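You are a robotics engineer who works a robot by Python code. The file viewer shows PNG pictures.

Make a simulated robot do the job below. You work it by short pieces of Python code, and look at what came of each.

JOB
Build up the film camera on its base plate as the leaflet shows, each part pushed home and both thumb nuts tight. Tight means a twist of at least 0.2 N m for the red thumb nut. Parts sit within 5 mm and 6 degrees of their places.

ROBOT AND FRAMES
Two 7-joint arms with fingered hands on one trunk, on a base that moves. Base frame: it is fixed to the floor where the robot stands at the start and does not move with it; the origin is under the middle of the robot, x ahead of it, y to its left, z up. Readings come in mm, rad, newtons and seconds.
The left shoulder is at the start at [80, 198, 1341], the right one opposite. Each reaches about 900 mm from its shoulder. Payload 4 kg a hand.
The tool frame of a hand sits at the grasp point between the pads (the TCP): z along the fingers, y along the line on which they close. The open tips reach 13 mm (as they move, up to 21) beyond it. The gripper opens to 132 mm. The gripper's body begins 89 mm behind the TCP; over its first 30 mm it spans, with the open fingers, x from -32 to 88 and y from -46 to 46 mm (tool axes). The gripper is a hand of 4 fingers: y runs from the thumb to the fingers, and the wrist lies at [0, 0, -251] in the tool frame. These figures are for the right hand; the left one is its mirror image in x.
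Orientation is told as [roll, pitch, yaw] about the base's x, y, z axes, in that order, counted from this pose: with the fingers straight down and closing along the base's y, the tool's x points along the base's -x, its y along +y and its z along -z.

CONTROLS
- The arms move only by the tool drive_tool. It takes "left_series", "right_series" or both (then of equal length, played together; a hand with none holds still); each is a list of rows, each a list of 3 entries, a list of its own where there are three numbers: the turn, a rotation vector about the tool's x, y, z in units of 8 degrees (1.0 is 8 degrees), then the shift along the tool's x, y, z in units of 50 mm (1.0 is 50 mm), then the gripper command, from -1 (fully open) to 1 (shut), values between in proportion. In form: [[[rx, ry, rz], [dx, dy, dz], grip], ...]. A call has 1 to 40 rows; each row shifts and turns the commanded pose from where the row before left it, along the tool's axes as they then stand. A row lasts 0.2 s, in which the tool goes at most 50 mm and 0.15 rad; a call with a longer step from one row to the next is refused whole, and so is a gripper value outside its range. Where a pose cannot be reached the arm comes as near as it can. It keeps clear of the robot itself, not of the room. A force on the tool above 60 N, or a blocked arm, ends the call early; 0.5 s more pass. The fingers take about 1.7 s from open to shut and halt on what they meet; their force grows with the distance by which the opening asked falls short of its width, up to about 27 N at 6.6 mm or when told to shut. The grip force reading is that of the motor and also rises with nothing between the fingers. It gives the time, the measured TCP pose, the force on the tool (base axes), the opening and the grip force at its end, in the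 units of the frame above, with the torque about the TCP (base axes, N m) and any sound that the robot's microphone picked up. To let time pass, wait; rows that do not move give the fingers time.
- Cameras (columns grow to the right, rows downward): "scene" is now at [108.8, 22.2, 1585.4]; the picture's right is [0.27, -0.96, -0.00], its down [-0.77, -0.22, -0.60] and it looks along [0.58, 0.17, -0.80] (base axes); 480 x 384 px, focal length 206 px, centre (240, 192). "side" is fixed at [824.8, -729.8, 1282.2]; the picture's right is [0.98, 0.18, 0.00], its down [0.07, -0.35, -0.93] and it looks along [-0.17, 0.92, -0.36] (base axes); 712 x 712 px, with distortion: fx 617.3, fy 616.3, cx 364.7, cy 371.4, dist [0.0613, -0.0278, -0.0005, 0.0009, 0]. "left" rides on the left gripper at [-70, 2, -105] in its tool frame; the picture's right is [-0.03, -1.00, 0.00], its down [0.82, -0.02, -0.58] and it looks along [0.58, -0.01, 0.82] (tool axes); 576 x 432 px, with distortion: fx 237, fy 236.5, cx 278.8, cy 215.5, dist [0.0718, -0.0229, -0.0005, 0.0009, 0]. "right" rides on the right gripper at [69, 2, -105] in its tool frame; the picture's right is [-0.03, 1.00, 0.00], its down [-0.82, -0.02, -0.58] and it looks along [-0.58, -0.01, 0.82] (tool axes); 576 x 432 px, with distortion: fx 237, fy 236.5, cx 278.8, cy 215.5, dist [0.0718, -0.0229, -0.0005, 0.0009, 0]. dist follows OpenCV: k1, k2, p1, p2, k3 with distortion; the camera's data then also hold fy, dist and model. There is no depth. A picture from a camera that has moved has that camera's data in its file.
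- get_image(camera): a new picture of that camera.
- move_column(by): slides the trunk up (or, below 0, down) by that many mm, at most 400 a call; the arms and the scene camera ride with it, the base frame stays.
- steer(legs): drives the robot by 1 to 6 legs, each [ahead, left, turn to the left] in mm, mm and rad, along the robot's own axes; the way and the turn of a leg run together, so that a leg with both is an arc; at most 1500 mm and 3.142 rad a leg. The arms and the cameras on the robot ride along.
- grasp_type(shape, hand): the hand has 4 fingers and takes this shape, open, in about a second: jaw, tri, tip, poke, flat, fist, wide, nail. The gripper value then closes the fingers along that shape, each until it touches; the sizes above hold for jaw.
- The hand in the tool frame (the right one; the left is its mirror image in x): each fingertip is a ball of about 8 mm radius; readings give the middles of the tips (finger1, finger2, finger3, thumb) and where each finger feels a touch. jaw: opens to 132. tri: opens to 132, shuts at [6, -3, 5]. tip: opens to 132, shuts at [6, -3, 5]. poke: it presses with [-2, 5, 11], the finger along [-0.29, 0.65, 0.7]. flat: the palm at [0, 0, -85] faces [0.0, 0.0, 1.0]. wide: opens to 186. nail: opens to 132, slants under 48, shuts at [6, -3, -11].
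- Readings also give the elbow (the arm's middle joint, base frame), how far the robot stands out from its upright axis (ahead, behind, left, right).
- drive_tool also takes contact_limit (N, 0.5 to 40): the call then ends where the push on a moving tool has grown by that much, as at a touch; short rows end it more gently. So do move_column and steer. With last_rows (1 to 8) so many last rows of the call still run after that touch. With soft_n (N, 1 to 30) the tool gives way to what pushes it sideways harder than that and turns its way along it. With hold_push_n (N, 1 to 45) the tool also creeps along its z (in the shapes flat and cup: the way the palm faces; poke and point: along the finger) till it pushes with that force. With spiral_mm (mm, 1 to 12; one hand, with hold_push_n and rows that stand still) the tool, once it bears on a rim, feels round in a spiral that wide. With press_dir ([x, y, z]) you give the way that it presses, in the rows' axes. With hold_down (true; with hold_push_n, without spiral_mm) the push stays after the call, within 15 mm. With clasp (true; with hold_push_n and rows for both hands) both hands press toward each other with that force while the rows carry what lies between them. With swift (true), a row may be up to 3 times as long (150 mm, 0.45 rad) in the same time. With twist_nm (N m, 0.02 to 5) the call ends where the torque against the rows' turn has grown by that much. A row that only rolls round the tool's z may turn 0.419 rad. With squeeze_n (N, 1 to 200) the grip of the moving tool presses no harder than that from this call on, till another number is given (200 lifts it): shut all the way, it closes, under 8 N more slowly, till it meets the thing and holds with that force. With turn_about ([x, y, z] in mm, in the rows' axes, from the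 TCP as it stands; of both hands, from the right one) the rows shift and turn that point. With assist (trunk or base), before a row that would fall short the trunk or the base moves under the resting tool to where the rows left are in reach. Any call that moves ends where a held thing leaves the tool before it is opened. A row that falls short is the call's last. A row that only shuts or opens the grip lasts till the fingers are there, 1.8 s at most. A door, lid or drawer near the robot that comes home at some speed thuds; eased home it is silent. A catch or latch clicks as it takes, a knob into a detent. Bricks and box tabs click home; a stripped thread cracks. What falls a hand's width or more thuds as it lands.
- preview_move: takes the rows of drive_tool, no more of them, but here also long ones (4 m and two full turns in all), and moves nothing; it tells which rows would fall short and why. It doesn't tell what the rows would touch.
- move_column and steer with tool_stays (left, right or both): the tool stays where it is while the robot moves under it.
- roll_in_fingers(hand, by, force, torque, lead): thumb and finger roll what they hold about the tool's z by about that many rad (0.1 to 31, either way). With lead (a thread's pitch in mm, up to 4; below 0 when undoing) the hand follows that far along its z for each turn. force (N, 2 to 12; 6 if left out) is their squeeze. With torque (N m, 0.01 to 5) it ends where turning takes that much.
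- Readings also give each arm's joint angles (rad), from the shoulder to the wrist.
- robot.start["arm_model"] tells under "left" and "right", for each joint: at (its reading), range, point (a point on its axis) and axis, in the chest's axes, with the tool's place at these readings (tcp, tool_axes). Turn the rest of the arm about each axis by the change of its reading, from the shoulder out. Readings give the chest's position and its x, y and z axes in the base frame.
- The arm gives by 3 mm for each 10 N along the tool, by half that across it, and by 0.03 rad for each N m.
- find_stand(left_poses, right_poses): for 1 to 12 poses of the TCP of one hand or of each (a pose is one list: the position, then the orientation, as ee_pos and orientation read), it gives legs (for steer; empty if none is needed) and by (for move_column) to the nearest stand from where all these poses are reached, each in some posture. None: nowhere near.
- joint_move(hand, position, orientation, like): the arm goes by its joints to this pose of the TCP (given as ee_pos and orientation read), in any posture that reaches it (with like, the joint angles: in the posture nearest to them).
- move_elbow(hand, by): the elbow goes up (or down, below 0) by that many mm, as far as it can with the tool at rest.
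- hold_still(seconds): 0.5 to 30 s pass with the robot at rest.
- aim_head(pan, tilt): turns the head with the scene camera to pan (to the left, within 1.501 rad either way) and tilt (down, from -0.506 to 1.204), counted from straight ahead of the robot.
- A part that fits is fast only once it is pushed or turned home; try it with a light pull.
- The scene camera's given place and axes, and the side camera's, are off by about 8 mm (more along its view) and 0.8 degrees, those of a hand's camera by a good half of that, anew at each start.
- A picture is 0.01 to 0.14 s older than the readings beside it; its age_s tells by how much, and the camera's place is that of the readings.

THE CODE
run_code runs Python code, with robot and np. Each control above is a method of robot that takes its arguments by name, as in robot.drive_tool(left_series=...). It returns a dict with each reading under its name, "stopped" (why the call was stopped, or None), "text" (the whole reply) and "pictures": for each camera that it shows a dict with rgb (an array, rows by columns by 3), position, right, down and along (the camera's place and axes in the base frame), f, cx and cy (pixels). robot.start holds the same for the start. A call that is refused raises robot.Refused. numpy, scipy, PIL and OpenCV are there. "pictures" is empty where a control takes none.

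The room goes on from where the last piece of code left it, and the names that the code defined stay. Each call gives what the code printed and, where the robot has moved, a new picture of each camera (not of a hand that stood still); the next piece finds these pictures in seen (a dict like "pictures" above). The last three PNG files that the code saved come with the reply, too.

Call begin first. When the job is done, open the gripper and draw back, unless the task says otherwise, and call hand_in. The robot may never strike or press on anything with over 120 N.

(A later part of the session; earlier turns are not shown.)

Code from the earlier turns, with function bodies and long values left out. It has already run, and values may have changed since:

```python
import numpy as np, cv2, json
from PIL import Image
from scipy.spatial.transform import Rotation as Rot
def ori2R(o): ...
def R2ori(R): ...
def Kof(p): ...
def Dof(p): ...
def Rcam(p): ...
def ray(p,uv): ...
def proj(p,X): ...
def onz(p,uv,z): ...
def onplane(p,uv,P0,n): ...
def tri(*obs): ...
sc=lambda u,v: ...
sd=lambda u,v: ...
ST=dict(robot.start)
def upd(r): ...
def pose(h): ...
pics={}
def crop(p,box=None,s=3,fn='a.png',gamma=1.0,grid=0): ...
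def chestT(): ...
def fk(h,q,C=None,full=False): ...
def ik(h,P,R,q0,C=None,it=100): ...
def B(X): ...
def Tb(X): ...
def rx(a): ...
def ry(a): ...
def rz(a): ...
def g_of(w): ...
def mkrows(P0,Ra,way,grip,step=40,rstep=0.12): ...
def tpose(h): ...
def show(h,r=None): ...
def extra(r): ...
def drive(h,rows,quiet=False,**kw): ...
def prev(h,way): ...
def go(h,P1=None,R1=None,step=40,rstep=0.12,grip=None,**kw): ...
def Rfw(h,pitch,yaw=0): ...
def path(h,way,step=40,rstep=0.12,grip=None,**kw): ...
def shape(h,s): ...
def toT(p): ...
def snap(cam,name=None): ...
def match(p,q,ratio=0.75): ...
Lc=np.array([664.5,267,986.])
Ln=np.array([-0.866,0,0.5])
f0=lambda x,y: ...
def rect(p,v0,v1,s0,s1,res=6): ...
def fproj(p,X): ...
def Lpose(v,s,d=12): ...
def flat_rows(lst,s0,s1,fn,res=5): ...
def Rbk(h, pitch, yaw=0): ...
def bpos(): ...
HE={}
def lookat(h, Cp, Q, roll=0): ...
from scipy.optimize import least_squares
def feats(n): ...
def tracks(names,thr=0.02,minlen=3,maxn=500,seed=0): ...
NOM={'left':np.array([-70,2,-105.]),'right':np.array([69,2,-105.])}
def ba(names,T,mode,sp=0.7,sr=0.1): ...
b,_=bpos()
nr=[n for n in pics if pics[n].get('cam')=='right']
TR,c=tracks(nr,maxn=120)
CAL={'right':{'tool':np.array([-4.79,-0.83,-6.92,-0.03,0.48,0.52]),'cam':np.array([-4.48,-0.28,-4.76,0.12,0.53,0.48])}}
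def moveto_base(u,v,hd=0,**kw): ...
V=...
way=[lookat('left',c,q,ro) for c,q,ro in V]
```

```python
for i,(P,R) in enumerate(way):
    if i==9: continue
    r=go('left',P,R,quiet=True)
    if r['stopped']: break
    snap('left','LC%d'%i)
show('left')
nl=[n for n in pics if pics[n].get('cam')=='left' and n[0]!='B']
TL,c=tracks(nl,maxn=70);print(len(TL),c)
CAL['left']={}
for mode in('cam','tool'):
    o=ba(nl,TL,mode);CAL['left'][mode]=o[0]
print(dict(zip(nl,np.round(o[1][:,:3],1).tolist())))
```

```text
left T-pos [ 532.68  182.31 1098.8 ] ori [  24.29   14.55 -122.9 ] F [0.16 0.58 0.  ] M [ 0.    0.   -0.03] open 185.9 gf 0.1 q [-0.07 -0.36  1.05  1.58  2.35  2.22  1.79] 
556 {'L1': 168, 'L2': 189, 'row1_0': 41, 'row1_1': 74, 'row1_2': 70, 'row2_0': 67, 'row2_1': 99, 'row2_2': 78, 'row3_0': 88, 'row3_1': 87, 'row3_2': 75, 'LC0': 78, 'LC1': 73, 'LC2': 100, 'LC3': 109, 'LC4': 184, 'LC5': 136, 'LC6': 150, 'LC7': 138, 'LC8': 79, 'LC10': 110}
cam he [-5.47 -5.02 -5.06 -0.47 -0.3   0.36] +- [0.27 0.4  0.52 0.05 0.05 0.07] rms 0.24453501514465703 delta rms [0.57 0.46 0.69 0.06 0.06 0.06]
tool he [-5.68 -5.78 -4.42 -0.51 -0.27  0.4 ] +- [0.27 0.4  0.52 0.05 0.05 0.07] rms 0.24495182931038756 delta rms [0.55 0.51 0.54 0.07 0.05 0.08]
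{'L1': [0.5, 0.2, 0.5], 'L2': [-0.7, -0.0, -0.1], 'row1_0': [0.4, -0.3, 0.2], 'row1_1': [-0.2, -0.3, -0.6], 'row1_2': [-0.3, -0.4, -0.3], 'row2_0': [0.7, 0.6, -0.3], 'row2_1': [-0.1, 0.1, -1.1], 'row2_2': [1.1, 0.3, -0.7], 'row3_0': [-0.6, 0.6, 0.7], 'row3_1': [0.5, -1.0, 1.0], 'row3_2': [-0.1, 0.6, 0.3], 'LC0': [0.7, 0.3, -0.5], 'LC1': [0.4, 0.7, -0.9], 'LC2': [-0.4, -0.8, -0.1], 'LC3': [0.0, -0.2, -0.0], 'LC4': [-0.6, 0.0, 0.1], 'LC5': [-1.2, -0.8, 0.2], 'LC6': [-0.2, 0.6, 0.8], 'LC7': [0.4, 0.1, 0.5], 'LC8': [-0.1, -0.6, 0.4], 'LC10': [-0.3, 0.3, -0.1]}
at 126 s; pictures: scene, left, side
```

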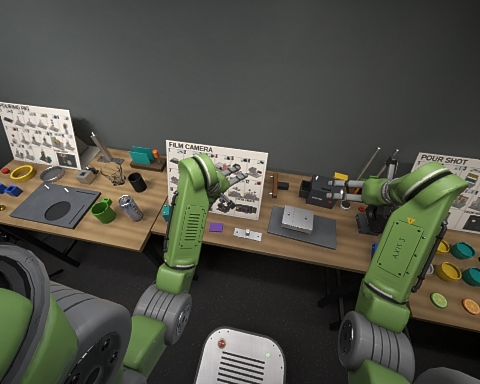

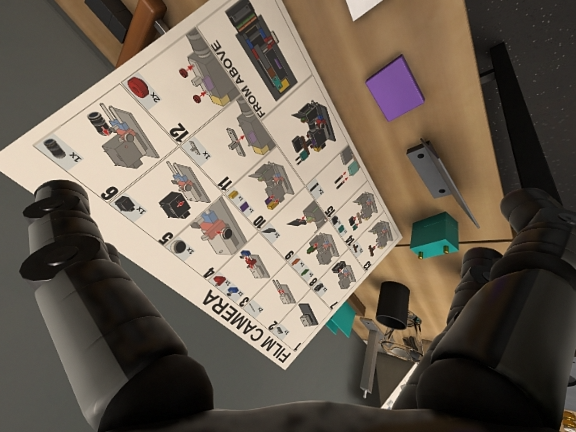

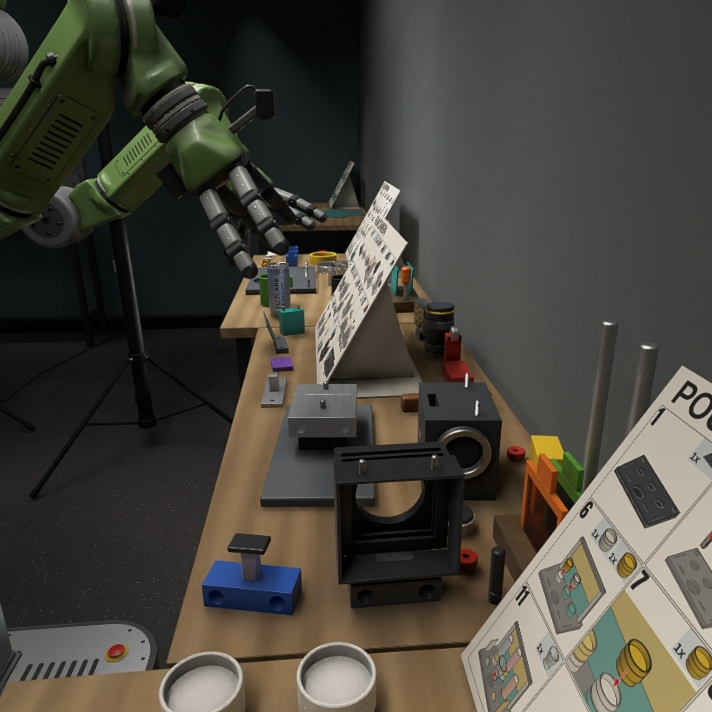

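```python
def toolcam(h):
    he=CAL[h]['tool'];Rc=HE[h][1]
    return NOM[h]+Rc@he[:3],Rc@Rot.from_rotvec(np.radians(he[3:])).as_matrix()
def setcam(p,C,Rc):
    p['position']=np.array(C);p['right'],p['down'],p['along']=Rc[:,0],Rc[:,1],Rc[:,2]
def fixcam(p):
    if p.get('fixed') or 'tool' not in p: return p
    h=p['cam'];P,R=p['tool'];c,Rc=toolcam(h)
    C1=P+R@c;R1=R@Rc
    he=CAL[h]['cam'];Rr=Rcam(p);C2=p['position']+Rr@he[:3];R2=Rr@Rot.from_rotvec(np.radians(he[3:])).as_matrix()
    Rm=R1@Rot.from_rotvec(0.5*Rot.from_matrix(R1.T@R2).as_rotvec()).as_matrix()
    C=0.58*C1+0.42*C2
    setcam(p,C,Rm);p['fixed']=True
    Rt=Rm@Rc.T;p['tool']=(C-Rt@c,Rt)
    return p
for p in pics.values(): fixcam(p)
SIDE=None
def snap(cam,name=None):
    r=robot.get_image(camera=cam); upd(r)
    p=toT(r['pictures'][cam]); p['cam']=cam
    if cam in('left','right'):
        p['tool']=tpose(cam);p['tips']=np.array(ST[cam+'_fingertips']);fixcam(p)
    if cam=='side' and SIDE is not None: setcam(p,*SIDE)
    if name: pics[name]=p
    return p
def intool(p):
    q=dict(p);setcam(q,*toolcam(p['cam']));q['tool']=(np.zeros(3),np.eye(3));return q
print(toolcam('left')[0],toolcam('right')[0])
go('left',[520,330,1150],Rfw('left',35,-20))
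go('right',[600,-110,1040],Rbk('right',35)); p=snap('right','P0'); crop(p,s=2,fn='a.png',grid=50)
go('right',[600,-290,1060],Rbk('right',35)); p=snap('right','P1'); crop(p,s=2,fn='b.png',grid=50)
go('right',[530,-400,1070],Rbk('right',45)); p=snap('right','P2'); crop(p,s=2,fn='c.png',grid=50)
snap('side','side0');
```

```text
[ -77.13    7.86 -105.29] [  73.78   -2.67 -110.18]
left T-pos [ 518.82  334.15 1148.3 ] ori [ -0.17  35.18 160.31] F [-0.49 -0.27  1.  ] M [-0.02  0.03  0.  ] open 185.9 gf 0.2 q [ 0.51 -0.37  1.26  1.42  2.75  2.33  0.09] 
right T-pos [ 597.48 -112.07 1040.1 ] ori [  -0.06   34.95 -179.97] F [-0.07  0.12  0.6 ] M [ 0.    0.01 -0.01] open 185.2 gf 0.0 q [-0.18 -0.24  0.91  1.4   2.49  1.77 -1.96] 
right T-pos [ 601.95 -287.01 1059.8 ] ori [  -0.06   35.12 -179.97] F [1.08 0.52 0.2 ] M [ 0.01 -0.01  0.01] open 185.2 gf 0.0 q [ 0.28 -0.2   0.95  1.36  2.72  1.83 -2.39] 
  >> right hand out of reach, approached as far as the arm can: row 4 (row 4: joint 3, 5 at its end (1 is at the shoulder); short by 24.0 mm and 0.035 rad)
right T-pos [ 541.2 -379.6 1069.1] ori [  0.34  42.69 179.69] F [0.25 0.14 0.4 ] M [-0.    0.02  0.  ] open 185.2 gf 0.0 q [ 0.6  -0.12  0.63  1.77  2.88  1.98 -2.66]
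at 135 s; pictures: scene, right, left, side, a.png, b.png, c.png
```

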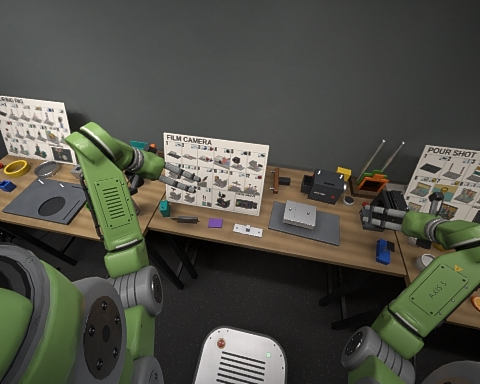

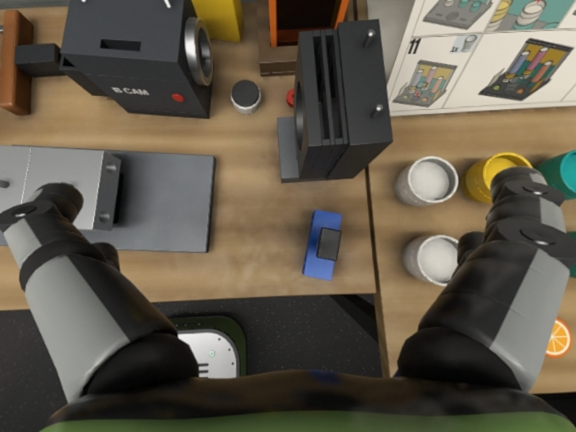

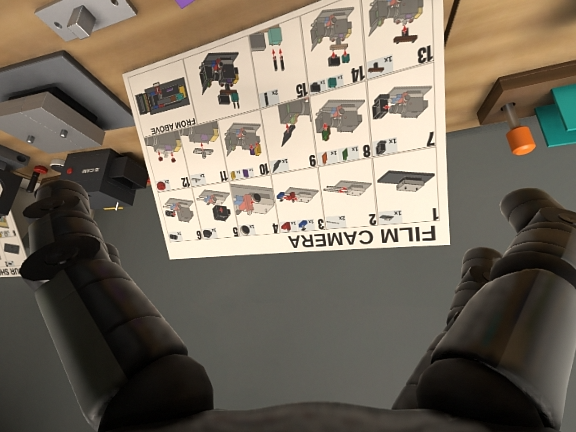

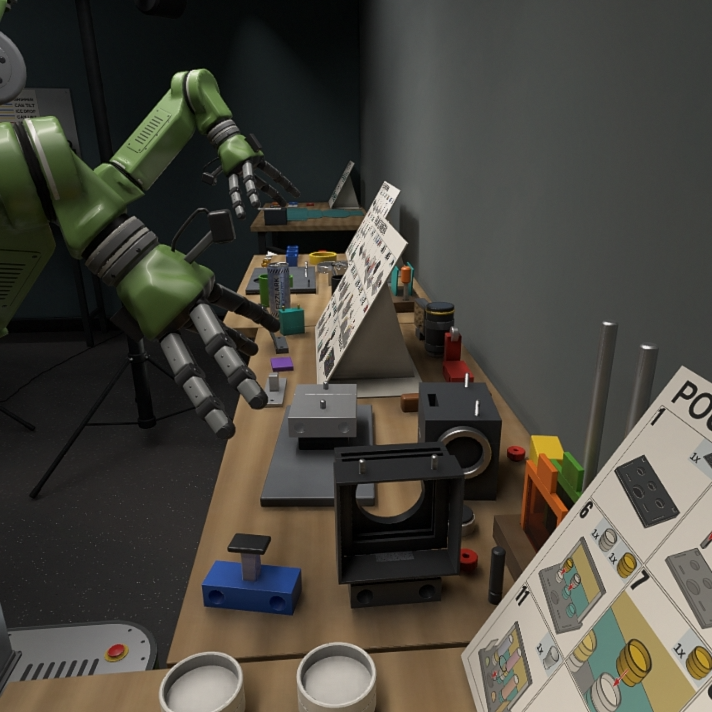

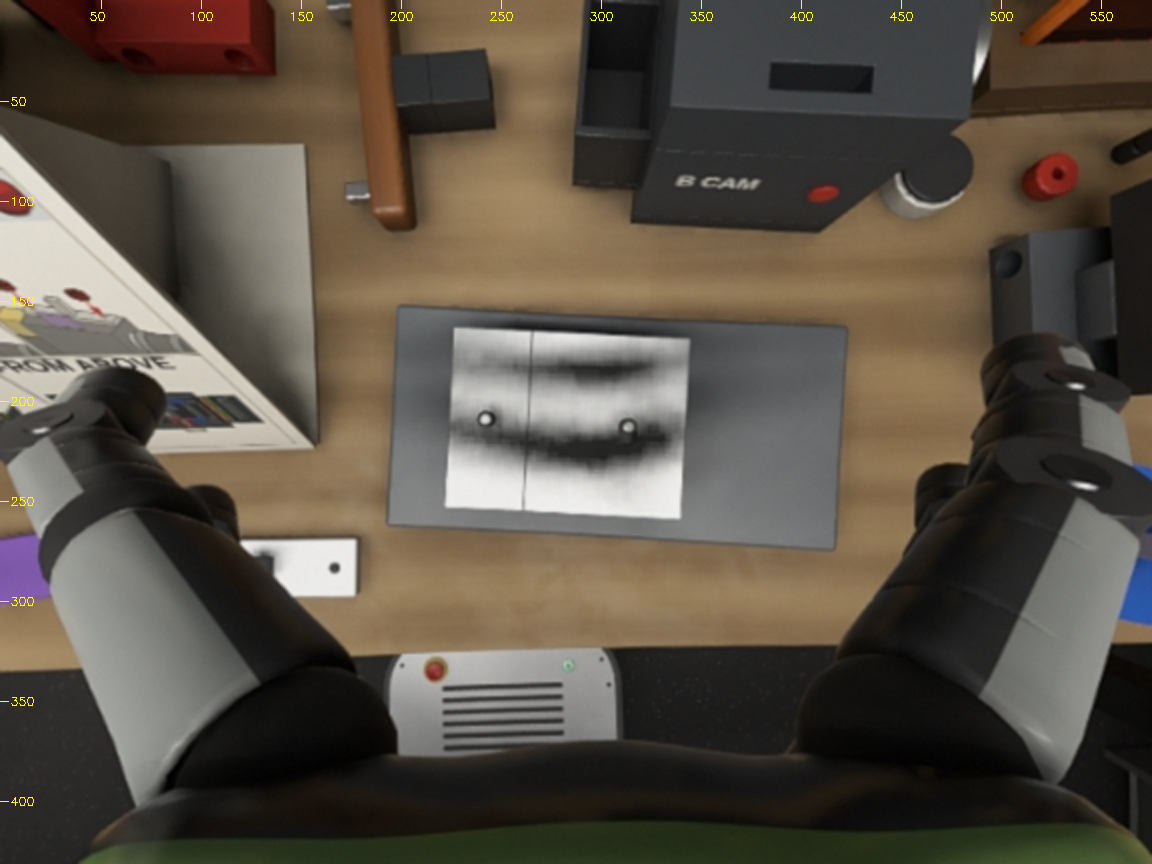

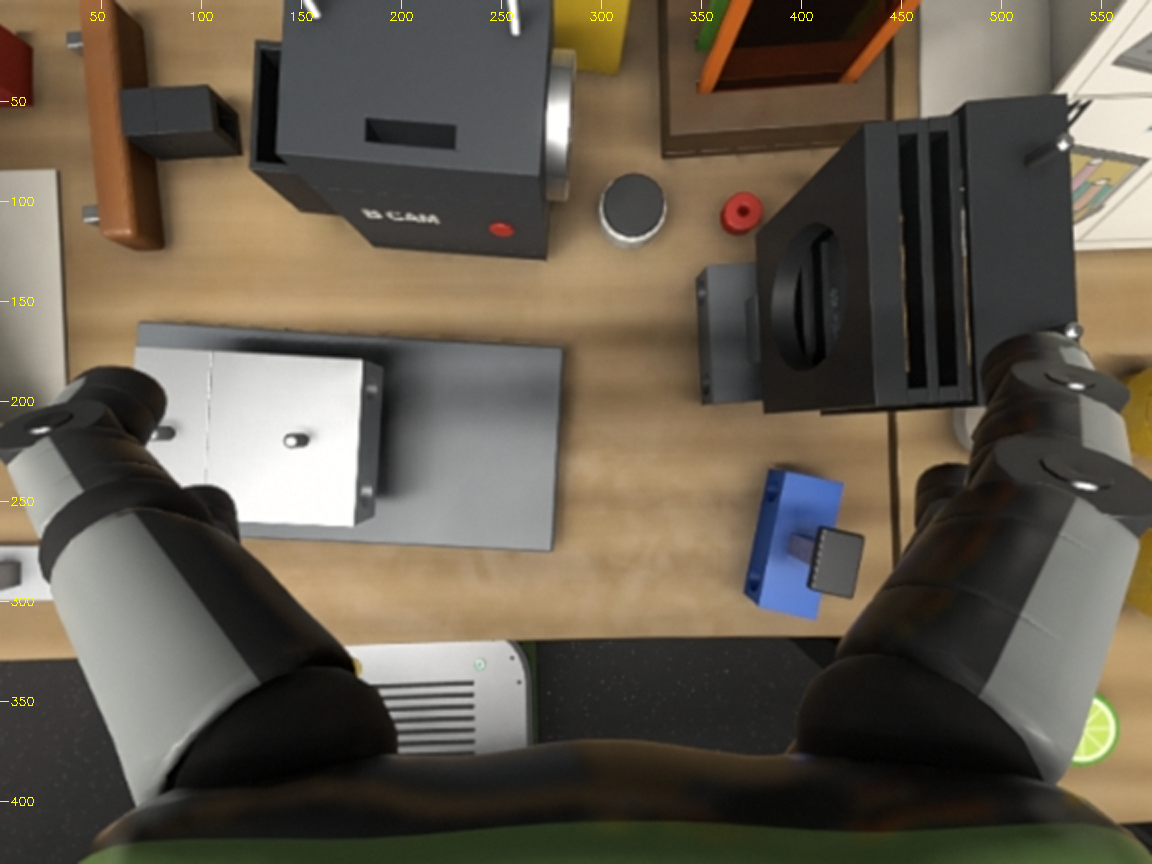

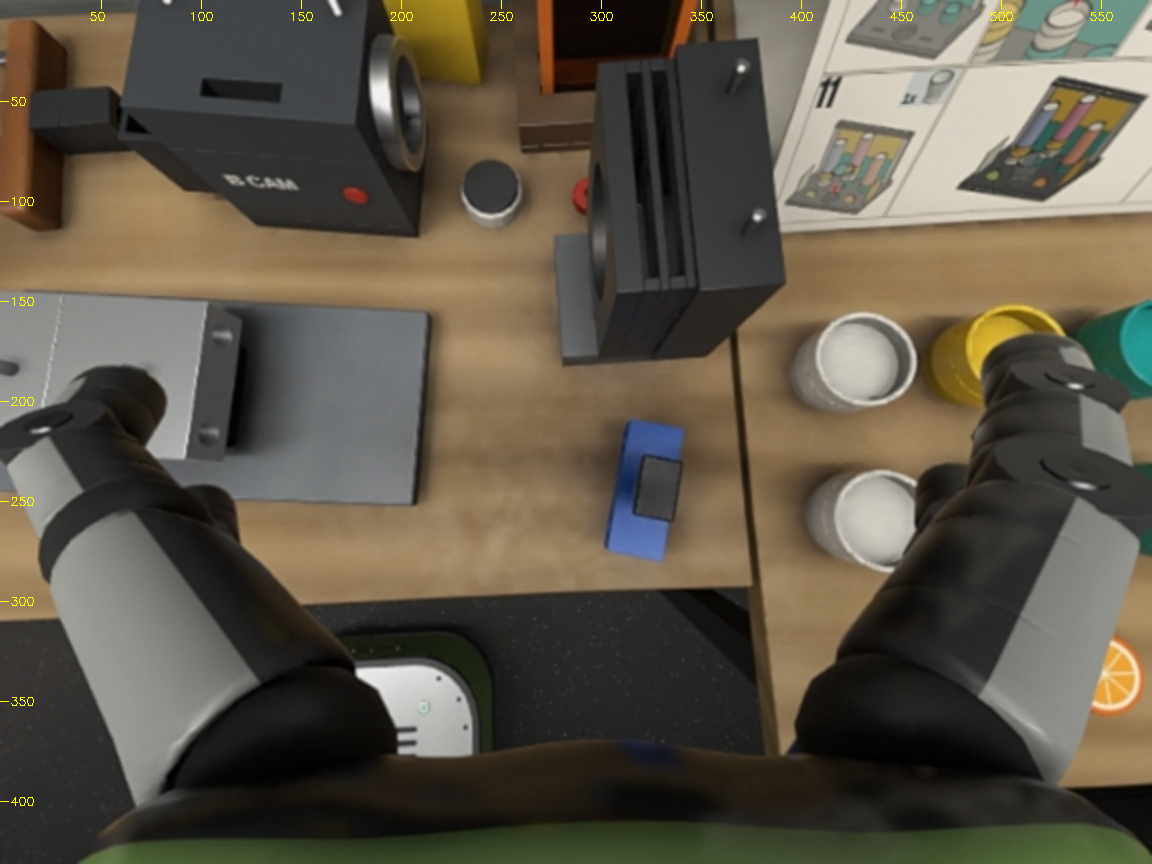

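```python
def T2(*a,s=2):
    return tri(*[(pics[n],((x+.5)/s-.5,(y+.5)/s-.5)) for n,x,y in a])
K={}
for n,o in dict(
 plBL=[('P0',398,305),('P1',139,322),('B3',486,508)],
 plBR=[('P0',847,326),('P1',563,348),('P2',431,312),('B5',475,516),('B3',768,538)],
 plFR=[('P0',835,549),('P1',552,550),('P2',415,504),('B5',460,661),('B3',755,682)],
 blBR=[('P0',690,338),('P1',363,359),('P2',208,302),('B3',667,568)],
 blFR=[('P0',681,519),('P1',355,526),('P2',190,458),('B3',659,676)],
 blFL=[('P0',445,507),('B3',519,662)],
 pinR=[('P0',628,427),('P1',291,440),('B3',630,623)],
 pinL=[('P0',486,418),('B3',548,615)],
 holeB=[('P1',371,389),('P2',222,335)],holeF=[('P1',366,498),('P2',209,434)],
 mbpinB=[('P1',1064,144),('P2',742,67),('B5',699,508)],mbpinF=[('P1',1074,331),('P2',759,216),('B5',700,607)],
 mbTLB=[('P1',864,123),('P2',598,63),('B5',610,463)],mbTLF=[('P1',876,405),('P2',613,292),('B5',610,630)],
 mbTRB=[('P1',1066,95),('P2',758,39),('B5',713,472)],mbTRF=[('P2',785,282),('B5',715,637)],
 mbClampFL=[('P1',707,403),('P2',562,358),('B5',572,564)],mbClampBL=[('P1',705,266),('P2',555,236),('B5',572,472)],
 blueBR=[('P1',843,483),('P2',684,428)],blueFR=[('P1',817,619),('P2',661,561)],blueFL=[('P1',757,605),('P2',605,550)],
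 blueTopFR=[('P1',853,598),('P2',674,522)],blueTopBR=[('P1',865,535),('P2',683,462)],
 bodyTFL=[('P0',671,106),('P1',276,154),('P2',124,107),('B5',279,442)],bodyTFR=[('P0',969,120),('P1',546,173),('P2',351,119),('B5',441,460)],
 bodyBFL=[('P0',632,221),('P1',374,246),('P2',256,224)],bodyBFR=[('P0',819,232),('P1',546,259),('P2',418,236)],
 knobTop=[('P1',634,203),('P2',491,184),('B5',525,425)],nut1=[('P0',1058,174),('P1',744,211),('B5',599,432)],
 rodA=[('B5',610,143),('RC6',1116,124)],rodB=[('B5',771,142),('RC6',1018,236)],
 ).items():
    X,e=T2(*o);K[n]=X;print(n,X,e)
```

```text
plBL [678.73  -8.96 868.63] [1.2, 0.5, 1.6]
plBR [ 655.81 -287.83  868.84] [0.7, 0.8, 0.4, 0.5, 1.4]
plFR [ 517.98 -276.31  871.18] [0.9, 1.2, 1.0, 0.7, 0.3]
blBR [ 641.44 -176.    927.57] [0.6, 0.6, 0.4, 0.3]
blFR [ 549.56 -169.76  927.72] [1.4, 0.7, 0.9, 0.7]
blFL [558.26 -49.25 927.9 ] [1.0, 1.0]
pinR [ 597.6  -142.41  938.41] [1.4, 0.9, 0.9]
pinL [602.96 -73.19 938.48] [0.9, 0.9]
holeB [ 626.7  -173.88  912.75] [0.2, 0.2]
holeF [ 564.45 -171.96  917.66] [0.8, 0.8]
mbpinB [ 692.57 -458.09 1019.02] [0.3, 0.8, 0.6]
mbpinF [ 628.28 -459.68 1019.64] [0.2, 0.4, 0.2]
mbTLB [ 717.76 -403.    998.12] [3.0, 1.8, 1.8]
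mbTLF [ 605.88 -402.88 1006.17] [0.6, 0.9, 0.6]
mbTRB [ 715.64 -470.39 1008.16] [0.2, 0.5, 0.7]
mbTRF [ 604.91 -472.72 1009.36] [0.4, 0.4]
mbClampFL [ 614.33 -380.91  880.04] [1.4, 0.5, 1.2]
mbClampBL [ 701.74 -379.69  883.38] [0.8, 0.1, 0.8]
blueBR [ 561.54 -459.98  885.95] [0.2, 0.2]
blueFR [ 477.44 -438.73  888.84] [0.6, 0.6]
blueFL [ 485.   -404.13  885.49] [0.7, 0.7]
blueTopFR [ 503.32 -440.2   924.54] [0.2, 0.2]
blueTopBR [ 537.23 -448.07  924.15] [0.3, 0.3]
bodyTFL [ 729.39 -158.25  967.91] [0.3, 0.6, 1.0, 0.6]
bodyTFR [ 717.31 -277.94  970.15] [1.7, 2.6, 2.1, 0.4]
bodyBFL [ 729.86 -158.85  860.59] [0.4, 0.4, 0.4]
bodyBFR [ 718.19 -276.99  859.95] [0.9, 0.5, 0.5]
knobTop [ 745.1  -335.23  879.28] [0.2, 0.2, 0.1]
nut1 [ 739.14 -406.68  873.89] [0.5, 0.6, 0.6]
rodA [ 868.69 -384.67 1116.39] [1.3, 1.3]
rodB [ 869.83 -454.8  1116.39] [0.7, 0.7]
at 135 s; pictures: none, as the robot has not moved
```

```python
from scipy.ndimage import map_coordinates,gaussian_filter
def box(lo,hi): return ('box',np.array(lo,float),np.array(hi,float))
def cyl(a,b,r): return ('cyl',np.array(a,float),np.array(b,float),float(r))
def circ(c,n,r): return ('circ',np.array(c,float),np.array(n,float),float(r))
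def seg(a,b): return ('seg',np.array(a,float),np.array(b,float))
def _basis(n):
    n=n/np.linalg.norm(n);k=np.array([0.31,0.57,0.76]);a=np.cross(n,k);a/=np.linalg.norm(a);return n,a,np.cross(n,a)
_E=[(i,j) for i in range(8) for j in range(i+1,8) if bin(i^j).count('1')==1]
def samples(prims,C,ns=None,sp=2.5):
    P=[];D=[];out=[];k=0
    def cnt(L):
        nonlocal k
        n=ns[k] if ns is not None else int(np.clip(L/sp,2,40));k+=1;out.append(n);return n
    def line(a,b):
        L=np.linalg.norm(b-a);n=cnt(L);t=(np.arange(n)+.8)/(n+.6)
        P.append(a+(b-a)*t[:,None]);D.append(np.tile((b-a)/max(L,1e-9),(n,1)))
    def ring(c,nn,r):
        _,a,b=_basis(nn);n=cnt(max(2*np.pi*r,12*sp));t=np.arange(n)*2*np.pi/n
        P.append(c+r*(np.cos(t)[:,None]*a+np.sin(t)[:,None]*b));D.append(-np.sin(t)[:,None]*a+np.cos(t)[:,None]*b)
    for q in prims:
        if q[0]=='box':
            V=np.array([[q[1+((i>>a)&1)][a] for a in range(3)] for i in range(8)])
            for i,j in _E: line(V[i],V[j])
        elif q[0]=='seg': line(q[1],q[2])
        elif q[0]=='circ': ring(q[1],q[2],q[3])
        elif q[0] in('cyl','sil'):
            ax=(q[2]-q[1])/np.linalg.norm(q[2]-q[1])
            if q[0]=='cyl': ring(q[1],ax,q[3]);ring(q[2],ax,q[3])
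            w=C-q[1];w=w-ax*(w@ax);d=max(np.linalg.norm(w),q[3]*1.001);w=w/np.linalg.norm(w);s=np.cross(ax,w);c=q[3]/d
            for sg in(1,-1):
                o=q[3]*(c*w+sg*np.sqrt(1-c*c)*s);line(q[1]+o,q[2]+o)
    return np.vstack(P),np.vstack(D),out
def occluded(prims,C,X,eps=0.35):
    d=C-X;occ=np.zeros(len(X),bool)
    for q in prims:
        if q[0]=='box':
            lo=np.minimum(q[1],q[2])+eps;hi=np.maximum(q[1],q[2])-eps
            with np.errstate(all='ignore'): t1=(lo-X)/d;t2=(hi-X)/d
            tn=np.minimum(t1,t2).max(1);tf=np.maximum(t1,t2).min(1)
            occ|=(tn<tf)&(tf>0)&(tn<1)
        elif q[0] in('cyl','sil'):
            L=np.linalg.norm(q[2]-q[1]);n,a,b=_basis(q[2]-q[1]);M=np.c_[a,b,n];o=(X-q[1])@M;e=d@M;r=q[3]-eps
            A=(e[:,:2]**2).sum(1)+1e-12;Bq=(o[:,:2]*e[:,:2]).sum(1);Cq=(o[:,:2]**2).sum(1)-r*r;ds=Bq*Bq-A*Cq;sq=np.sqrt(np.maximum(ds,0))
            with np.errstate(all='ignore'): z1=(eps-o[:,2])/e[:,2];z2=(L-eps-o[:,2])/e[:,2]
            tn=np.maximum((-Bq-sq)/A,np.minimum(z1,z2));tf=np.minimum((-Bq+sq)/A,np.maximum(z1,z2))
            occ|=(ds>0)&(tn<tf)&(tf>0)&(tn<1)
    return occ
def fmask(p):
    H,W=p['rgb'].shape[:2];m=np.zeros((H,W),np.uint8)
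    if p.get('cam') in('left','right'):
        q=intool(p);tips=p.get('tips',np.array([[18,101,-13],[-18,101,-13],[18,-101,-13],[-18,-101,-13.]]))
        for t in tips:
            sg=np.sign(t[1]);b=np.array([np.sign(t[0])*18,sg*30,-92.]);mid=np.array([(t[0]+b[0])/2,sg*max(abs(t[1])*0.62+20,abs(t[1])*0.85),-45+ (t[2]-5)*0.7])
            for a_,b_,r0,r1 in((b,mid,16,15),(mid,t,15,11)):
                for s in np.linspace(0,1,12):
                    X=a_+(b_-a_)*s;uv=fproj(q,X);dist=(X-q['position'])@q['along']
                    cv2.circle(m,(int(uv[0]),int(uv[1])),int((r0+(r1-r0)*s)*237/dist*1.05),1,-1)
        m[(395 if p['cam']=='left' else 365):]=1
    for poly in p.get('mask',[]): cv2.fillPoly(m,[np.array(poly,np.int32)],1)
    return m
def visible(p,Pm,Rm,prims,occ=(),ns=None,sp=2.5,usemask=True):
    Cl=Rm.T@(p['position']-Pm);X,D,ns=samples(prims,Cl,ns,sp)
    ok=~occluded(prims,Cl,X);Xw=X@Rm.T+Pm
    for Po,Ro,pr in occ: ok&=~occluded(pr,Ro.T@(p['position']-Po),(Xw-Po)@Ro)
    uv=fproj(p,Xw);t=fproj(p,Xw+0.5*D@Rm.T)-uv;tl=np.linalg.norm(t,axis=1);t/=tl[:,None]+1e-9
    H,W=p['rgb'].shape[:2];Xc=(Xw-p['position'])@Rcam(p)
    ok&=(uv[:,0]>4)&(uv[:,0]<W-5)&(uv[:,1]>4)&(uv[:,1]<H-5)&(Xc[:,2]>10)&(np.linalg.norm(Xc[:,:2],axis=1)<1.8*Xc[:,2])
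    if usemask:
        if 'fm' not in p: p['fm']=fmask(p)
        ii=np.clip(np.nan_to_num(uv).round().astype(int),0,[W-1,H-1]);ok&=p['fm'][ii[:,1],ii[:,0]]==0
    return uv,np.c_[-t[:,1],t[:,0]],ok,ns,tl*2
def edges(p,uv,nr,rad):
    if 'g' not in p: p['g']=gaussian_filter((p['rgb']/255.)**0.7*255,(0.6,0.6,0))
    s=np.arange(-rad-1,rad+1.01,0.25);pr=0
    for off in(-0.8,0,0.8):
        Q=uv[:,None]+nr[:,None]*s[None,:,None]+off*np.c_[nr[:,1],-nr[:,0]][:,None]
        pr=pr+np.stack([map_coordinates(p['g'][...,c],[Q[...,1],Q[...,0]],order=1,mode='nearest') for c in range(3)],-1)/3
    g=np.linalg.norm(pr[:,4:]-pr[:,:-4],axis=2);s=s[2:-2]
    pk=(g[:,1:-1]>=g[:,:-2])&(g[:,1:-1]>=g[:,2:]);sc=np.sqrt(g[:,1:-1])*pk*np.exp(-0.5*(s[1:-1]/(0.8*rad))**2)
    k=sc.argmax(1)+1;i=np.arange(len(k));a,b,c=g[i,k-1],g[i,k],g[i,k+1]
    d=s[k]+0.25*np.clip(0.5*(a-c)/(a-2*b+c-1e-9),-1,1)
    return d,np.where(sc.max(1)>0,b,0)
def poseof(x):
    return np.array([x['u'],x['v'],x['z']],float),x.get('R',np.eye(3))@rz(x.get('yaw',0))@ry(x.get('pitch',0))@rx(x.get('roll',0))
def fit(model,x,free,ims,rads=(4,3,2,1.5),occ=(),gmin=5,prior=None,verbose=True,sp=2.5):
    x=dict(x);free=free.split() if isinstance(free,str) else free;ims=[pics[n] if isinstance(n,str) else n for n in ims]
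    xi=np.array([x.get(k,0.) for k in free],float);sg=np.array([(prior or{}).get(k,8.) for k in free])
    for rad in rads:
        obs=[];Pm,Rm=poseof(x);pr=model(x)
        for p in ims:
            uv,nr,ok,ns,tl=visible(p,Pm,Rm,pr,occ,sp=sp)
            if ok.sum()<3: continue
            d,g=edges(p,uv[ok],nr[ok],rad);w=np.clip((g-gmin)/(2*gmin),0,1)*np.sqrt(np.clip(tl[ok]*sp/2,0,1))
            obs.append((p,ns,ok,uv[ok]+nr[ok]*d[:,None],nr[ok],w))
        def res(v,raw=False):
            y=dict(x);y.update(zip(free,v));Pm,Rm=poseof(y);pr=model(y);e=[]
            for p,ns,ok,tg,nr,w in obs:
                X=samples(pr,Rm.T@(p['position']-Pm),ns)[0][ok]
                r=((fproj(p,X@Rm.T+Pm)-tg)*nr).sum(1)
                e.append(r[w>0.3] if raw else w*r/np.sqrt(1+np.abs(r)/0.7+(r/2)**2)/0.5)
            return e if raw else np.r_[np.concatenate(e),(v-xi)/sg]
        o=least_squares(res,[x.get(k,0.) for k in free],method='lm',diff_step=None,max_nfev=8*(len(free)+1))
        x.update(zip(free,map(float,o.x)))
    if verbose:
        sd_=np.sqrt(np.diag(np.linalg.inv(o.jac.T@o.jac)))*2
        print(' '.join('%s=%.1f(%.1f)'%(k,x[k],s) for k,s in zip(free,sd_)),'| n,med:',[(len(e),round(float(np.median(abs(e))),2)) for e in res(o.x,True) if len(e)])
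    return x
def overlay(items,ims,fn='a.png',size=480,pad=14,gamma=0.75,ncol=3,occ=(),usemask=True):
    tiles=[]
    for p in ims:
        p=pics[p] if isinstance(p,str) else p;U=[]
        for model,x in items:
            Pm,Rm=poseof(x);uv,_,ok,_,_=visible(p,Pm,Rm,model(x),occ,sp=1.5,usemask=usemask);U.append(uv[ok])
        U=np.vstack(U)
        if len(U)<3: continue
        H,W=p['rgb'].shape[:2];c=(U.min(0)+U.max(0))/2;hw=max(U.max(0)-U.min(0))/2+pad;s=size/(2*hw)
        M=np.array([[s,0,size/2-s*c[0]],[0,s,size/2-s*c[1]]])
        im=cv2.warpAffine((255*(p['rgb']/255.)**gamma).astype(np.uint8),M,(size,size),flags=cv2.INTER_CUBIC)
        for q in U@M[:,:2].T+M[:,2]: cv2.circle(im,(int(q[0]*16),int(q[1]*16)),12,(0,255,0),-1,cv2.LINE_AA,4)
        tiles.append(im)
    nc=min(ncol,len(tiles))
    while len(tiles)%nc: tiles.append(np.zeros_like(tiles[0]))
    Image.fromarray(np.vstack([np.hstack(tiles[i:i+nc]) for i in range(0,len(tiles),nc)])).save(fn)
ZT=859.5
# base: origin = centre of block's front (rod) face at table level; x across (u), y along +v
def m_base(x):
    w,L,zt,zb=x['w']/2,x['L'],x['zt'],x['zb']
    return [box([-w,0,zb],[w,L,zt]),box([-x['pw']/2,x['p0'],0],[x['pw']/2,x['p1'],x['pt']]),
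      cyl([0,x['y1'],zt],[0,x['y1'],zt+x['ph']],x['pr']),cyl([0,x['y2'],zt],[0,x['y2'],zt+x['ph']],x['pr']),
      circ([x['hs']/2,0,x['hz']],[0,1,0],x['hr']),circ([-x['hs']/2,0,x['hz']],[0,1,0],x['hr']),box([-33,12,x['pt']],[33,L-12,zb])][:6]
XB=dict(u=595.5,v=-172.8,z=ZT,yaw=-4.3,w=92,L=120,zt=68,zb=40,pw=138,p0=-110,p1=170,pt=10,y1=30,y2=100,ph=11,pr=4,hs=60,hz=54,hr=8)
XB=fit(m_base,XB,'u v yaw w L zt zb pw p0 p1 pt y1 y2 hz',['P0','P1','P2','B3','B4','B5'])
overlay([(m_base,XB)],['P0','P1','P2','B4','B5','side0'])
```

```text
u=595.5(0.1) v=-172.0(0.1) yaw=-4.6(0.1) w=92.1(0.2) L=120.2(0.2) zt=68.8(0.2) zb=39.0(0.4) pw=136.5(0.3) p0=-108.6(0.2) p1=168.3(0.3) pt=11.8(0.3) y1=30.1(0.4) y2=100.8(0.4) hz=54.0(0.6) | n,med: [(368, 0.51), (370, 0.3), (320, 0.28), (462, 0.37), (536, 0.52), (320, 0.42)]
at 135 s; pictures: a.png
```

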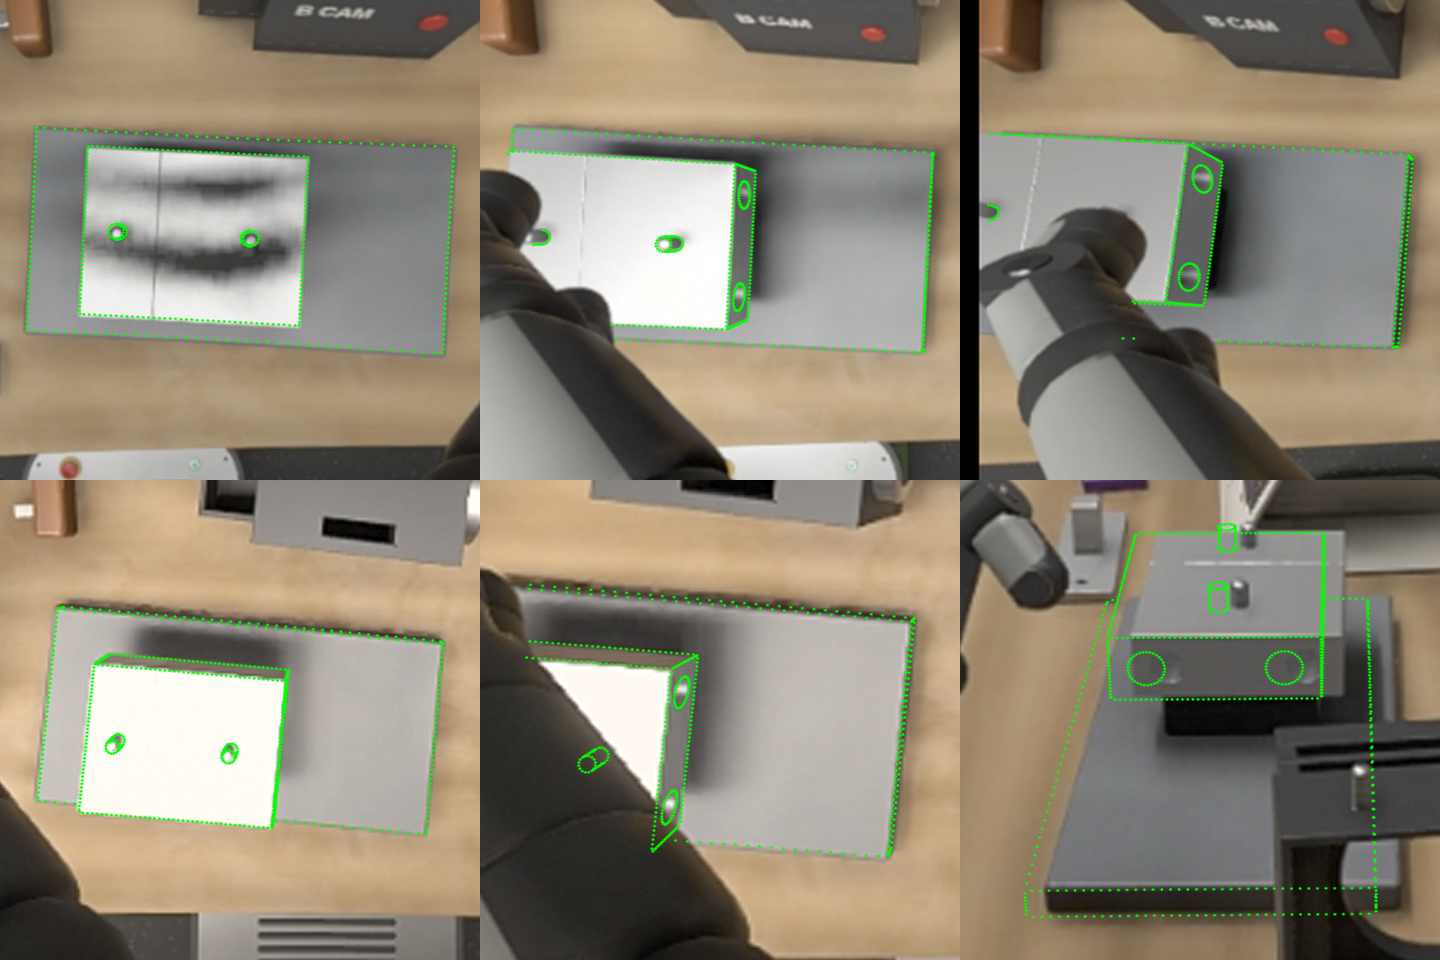

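```python
def W(x,X): 
    Pm,Rm=poseof(x);return np.array(X,float)@Rm.T+Pm
cor=[(W(XB,[0,30,79]),sd(429,364)),(W(XB,[0,100,79]),sd(437,308)),(W(XB,[-46,0,68.8]),sd(326,414)),(W(XB,[46,0,68.8]),sd(530,414)),(W(XB,[-46,120,68.8]),sd(349,313)),(W(XB,[46,120,68.8]),sd(530,313)),
(W(XB,[-68,-108.6,11.8]),sd(243,655)),(W(XB,[68,-108.6,11.8]),sd(584,655)),(K['mbpinF'],sd(545,541)),(K['mbpinB'],sd(763,528)),(K['rodA'],(610,324)),(K['rodB'],(649,346)),(K['blueFR'],sd(66,913)),(K['blueBR'],sd(335,936)),(K['bodyTFR'],sd(736,422)),(K['bodyTFL'],sd(718,308)),(K['nut1'],sd(858,828)),(K['mbTRF'],sd(468,612))]
p=pics['side0'];C0=p['position'].copy();Rc0=Rcam(p)
def rs(v):
    q=dict(p);setcam(q,C0+v[:3],Rot.from_rotvec(np.radians(v[3:])).as_matrix()@Rc0)
    return np.r_[np.concatenate([fproj(q,X)-uv for X,uv in cor]),v/[10,10,10,1,1,1]]
o=least_squares(rs,np.zeros(6),loss='soft_l1');print(o.x,o.fun[:-6].reshape(-1,2).round(1).tolist())
SIDE=(C0+o.x[:3],Rot.from_rotvec(np.radians(o.x[3:])).as_matrix()@Rc0)
for n in('side0','S0side'): setcam(pics[n],*SIDE);pics[n]['cam']='side'
print(SIDE[0])
# blue: origin centre bottom; x along length, y along the holes
def m_blue(x):
    l,w,h=x['l']/2,x['w']/2,x['h'];pr=[box([-l,-w,0],[l,w,h]),box([-x['sa'],-x['sb'],h],[x['sa'],x['sb'],x['t0']]),box([-x['ta'],-x['tb'],x['t0']],[x['ta'],x['tb'],x['t1']])]
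    for sx in(-1,1):
        for sy in(-1,1): pr.append(circ([sx*x['hs']/2,sy*w,x['hz']],[0,1,0],x['hr']))
    return pr
XBL=dict(u=523,v=-432,z=ZT,yaw=-14,l=88,w=36,h=28,sa=8,sb=8,t0=60,t1=65,ta=18,tb=12,hs=60,hz=14,hr=8)
XBL=fit(m_blue,XBL,'u v yaw l w h t0 t1 ta tb sa sb hz hr hs',['P1','P2','B5','S0side'])
overlay([(m_blue,XBL)],['P1','P2','S0side'])
# body: origin centre bottom; y toward the rear (+v)
def m_body(x):
    w,l,h=x['w']/2,x['l']/2,x['h']
    return [box([-w,-l,0],[w,l,h]),cyl([0,-l,x['mz']],[0,-l-x['mt'],x['mz']],x['mr']),circ([0,-l-x['mt'],x['mz']],[0,1,0],x['mi']),
     box([-x['bw'],l,x['b0']],[x['bw'],l+x['bl'],x['b1']]),cyl([x['sx'],x['s1'],h],[x['sx'],x['s1'],h+x['sh']],2.5),cyl([x['sx'],x['s2'],h],[x['sx'],x['s2'],h+x['sh']],2.5)]+rectl(x['c0'],x['c1'],x['d0'],x['d1'],h)+rectl(-x['iw'],x['iw'],l+x['i0'],l+x['i1'],x['b1'])
def rectl(x0,x1,y0,y1,z): return [seg([x0,y0,z],[x1,y0,z]),seg([x1,y0,z],[x1,y1,z]),seg([x1,y1,z],[x0,y1,z]),seg([x0,y1,z],[x0,y0,z])]
XC=dict(u=768,v=-222,z=ZT,yaw=-5.7,w=90,l=120,h=110,mz=68,mt=14,mr=33,mi=25,bw=33,bl=36,b0=30,b1=80,sx=22,s1=-45,s2=45,sh=20,c0=-36,c1=-26,d0=-20,d1=20,iw=29,i0=2,i1=32)
overlay([(m_body,XC)],['P0','P1','P2','B3','B5','S0side'],fn='b.png')
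```

```text
[ 0.55 -1.19  2.41 -0.13  0.2   0.68] [[0.0, 0.4], [0.3, 0.2], [-1.0, -0.2], [-0.7, -0.4], [0.5, -0.1], [0.3, -0.3], [0.3, 0.5], [-1.3, -0.1], [0.5, 2.0], [1.0, 2.9], [-0.5, -1.8], [-0.1, -0.2], [0.3, -3.8], [-0.4, 0.8], [0.5, -0.7], [0.0, 0.7], [-0.4, 0.6], [-0.1, -2.2]]
[ 593.4  -929.32 1284.61]
u=523.0(0.1) v=-432.7(0.1) yaw=-13.3(0.2) l=87.8(0.2) w=35.6(0.2) h=25.7(0.2) t0=61.4(0.3) t1=65.4(0.2) ta=17.9(0.2) tb=11.7(0.2) sa=6.5(0.2) sb=7.2(0.4) hz=12.6(0.4) hr=8.2(0.3) hs=60.0(0.7) | n,med: [(294, 0.24), (248, 0.24), (278, 0.42), (314, 0.26)]
at 135 s; pictures: a.png, b.png
```

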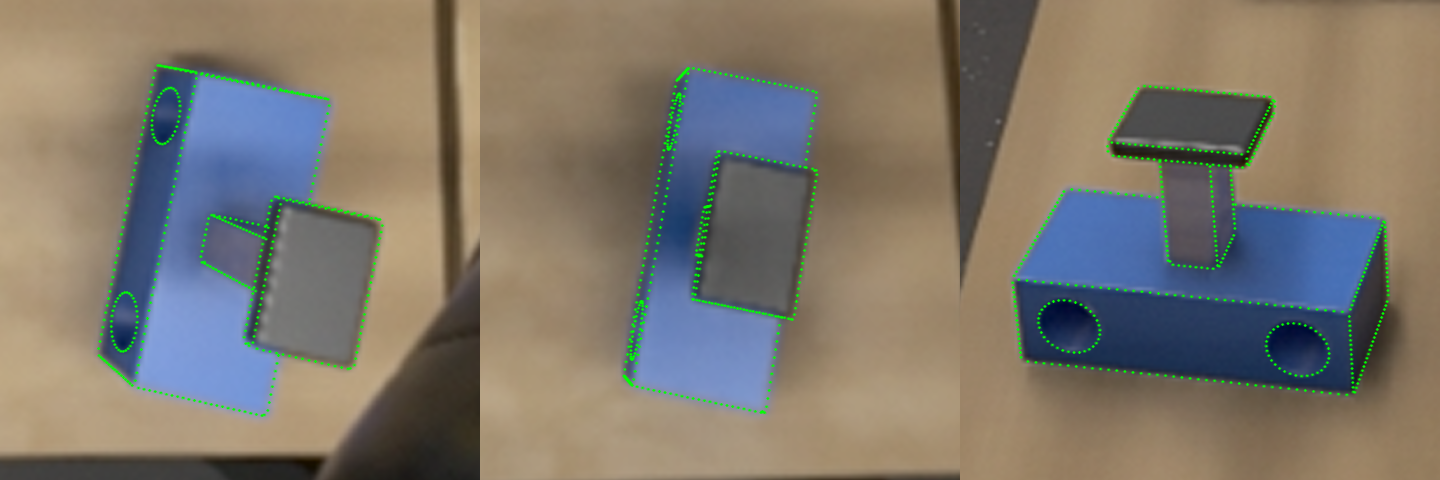

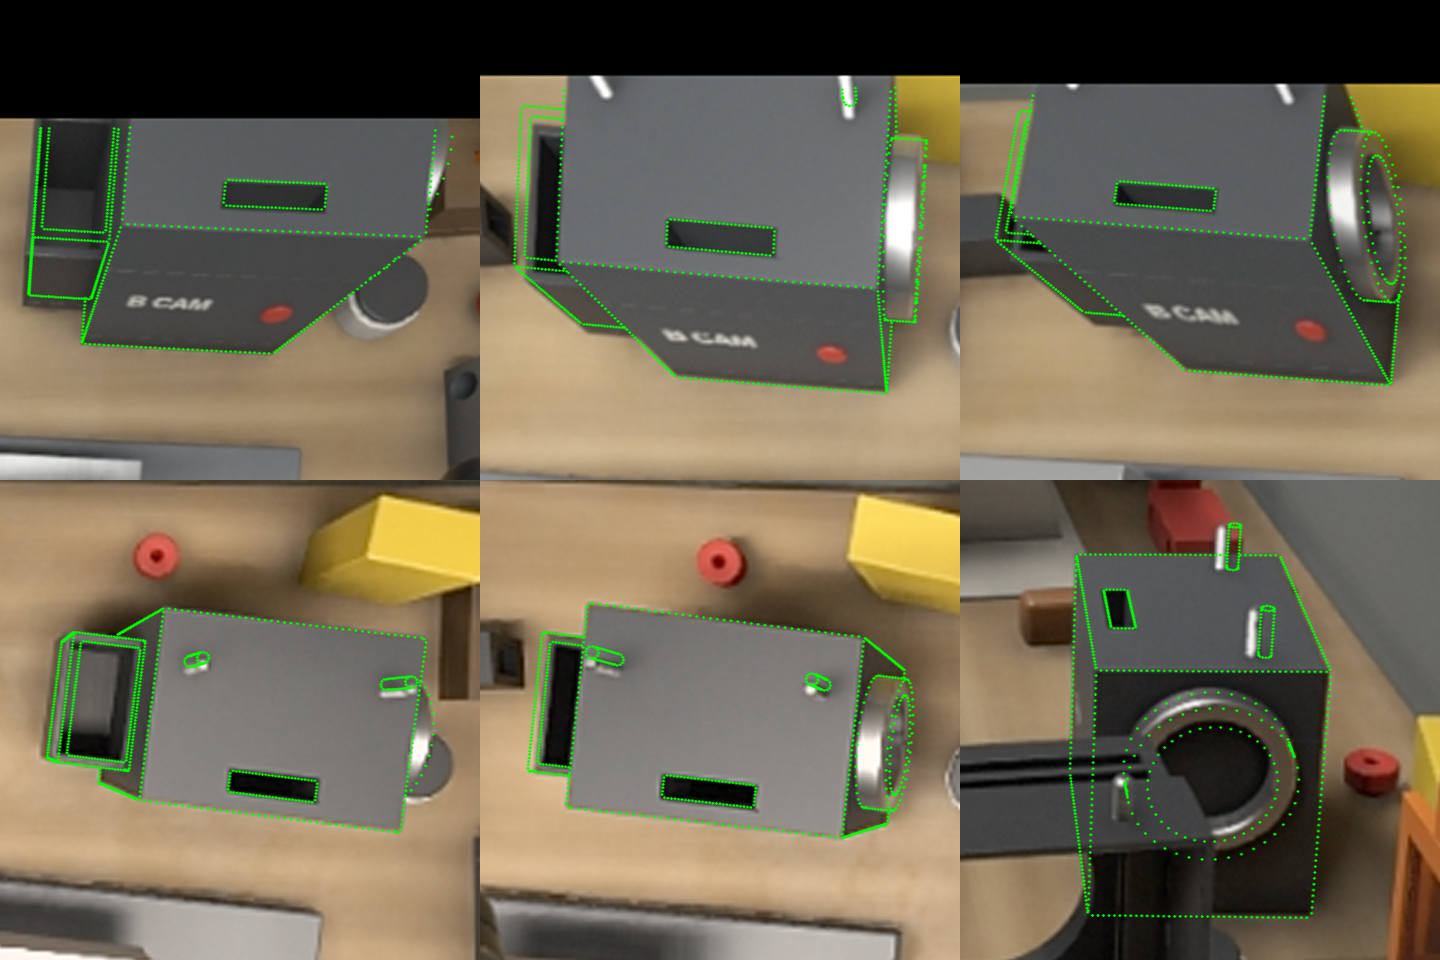

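```python
XC.update(sx=16,mz=70,mt=12,b0=24,b1=76,bw=32)
ims=['P0','P1','P2','B3','B4','B5','S0side']
XC=fit(m_body,XC,'u v yaw w l h mz mt mr mi bw bl b0 b1 sx s1 s2 sh c0 c1 d0 d1 iw i0 i1',ims,rads=(3,2,1.5))
# matte box: origin at clamp's rear face centre, table level; y toward the rear (+v)
def m_mb(x):
    w=x['w']/2;w2=x['w2']/2
    pr=[box([-x['cw']/2,-x['cl'],0],[x['cw']/2,0,x['ch']]),box([-w,x['ym'],x['z0']],[w,x['y0'],x['z1']]),box([-w2,x['yf'],x['z2']],[w2,x['ym'],x['z3']]),
      circ([0,x['y0'],x['oz']],[0,1,0],x['or'])]
    for sx in(-1,1):
        pr+= [circ([sx*30,0,x['hz']],[0,1,0],8),circ([sx*30,-x['cl'],x['hz']],[0,1,0],8),cyl([sx*x['px'],x['py'],x['z3']],[sx*x['px'],x['py'],x['z3']+x['ph']],3)]
    for k in('f1','f2'): pr+=rectl(-x['fw'],x['fw'],x[k]-x['ft'],x[k]+x['ft'],x['z1'])
    return pr
XM=dict(u=659,v=-380,z=ZT,yaw=-1,w=110,w2=112,cw=88,cl=60,ch=26,y0=-23,ym=-60,yf=-92,z0=38,z1=147,z2=36,z3=149,oz=95,px=32,py=-79,ph=12,hz=13,f1=-38,f2=-50,fw=49,ft=3.5);XM['or']=35
overlay([(m_mb,XM)],['P1','P2','S0side','B4','B5','RC6'],fn='b.png',gamma=0.55)
def m_rod(x): return [cyl([0,0,0],[0,0,x['L']],x['r'])]
XRA=dict(u=868.7,v=-384.7,z=885,L=231,r=7.5);XRB=dict(u=869.8,v=-454.8,z=885,L=231,r=7.5)
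overlay([(m_rod,XRA),(m_rod,XRB)],['B5','S0side','RC6'],fn='c.png')
```

```text
u=768.0(0.1) v=-221.9(0.1) yaw=-5.8(0.1) w=90.1(0.2) l=119.9(0.2) h=109.3(0.1) mz=69.6(0.3) mt=11.3(0.2) mr=32.9(0.2) mi=24.6(0.3) bw=33.7(0.3) bl=36.1(0.2) b0=18.6(0.9) b1=72.9(0.3) sx=18.0(0.2) s1=-44.7(0.3) s2=45.6(0.4) sh=19.9(0.6) c0=-36.4(0.2) c1=-25.7(0.2) d0=-20.7(0.3) d1=20.3(0.3) iw=29.7(0.3) i0=3.6(0.4) i1=35.8(0.2) | n,med: [(345, 0.29), (454, 0.41), (451, 0.32), (527, 0.38), (408, 0.53), (524, 0.31), (417, 0.43)]
at 135 s; pictures: b.png, c.png
```

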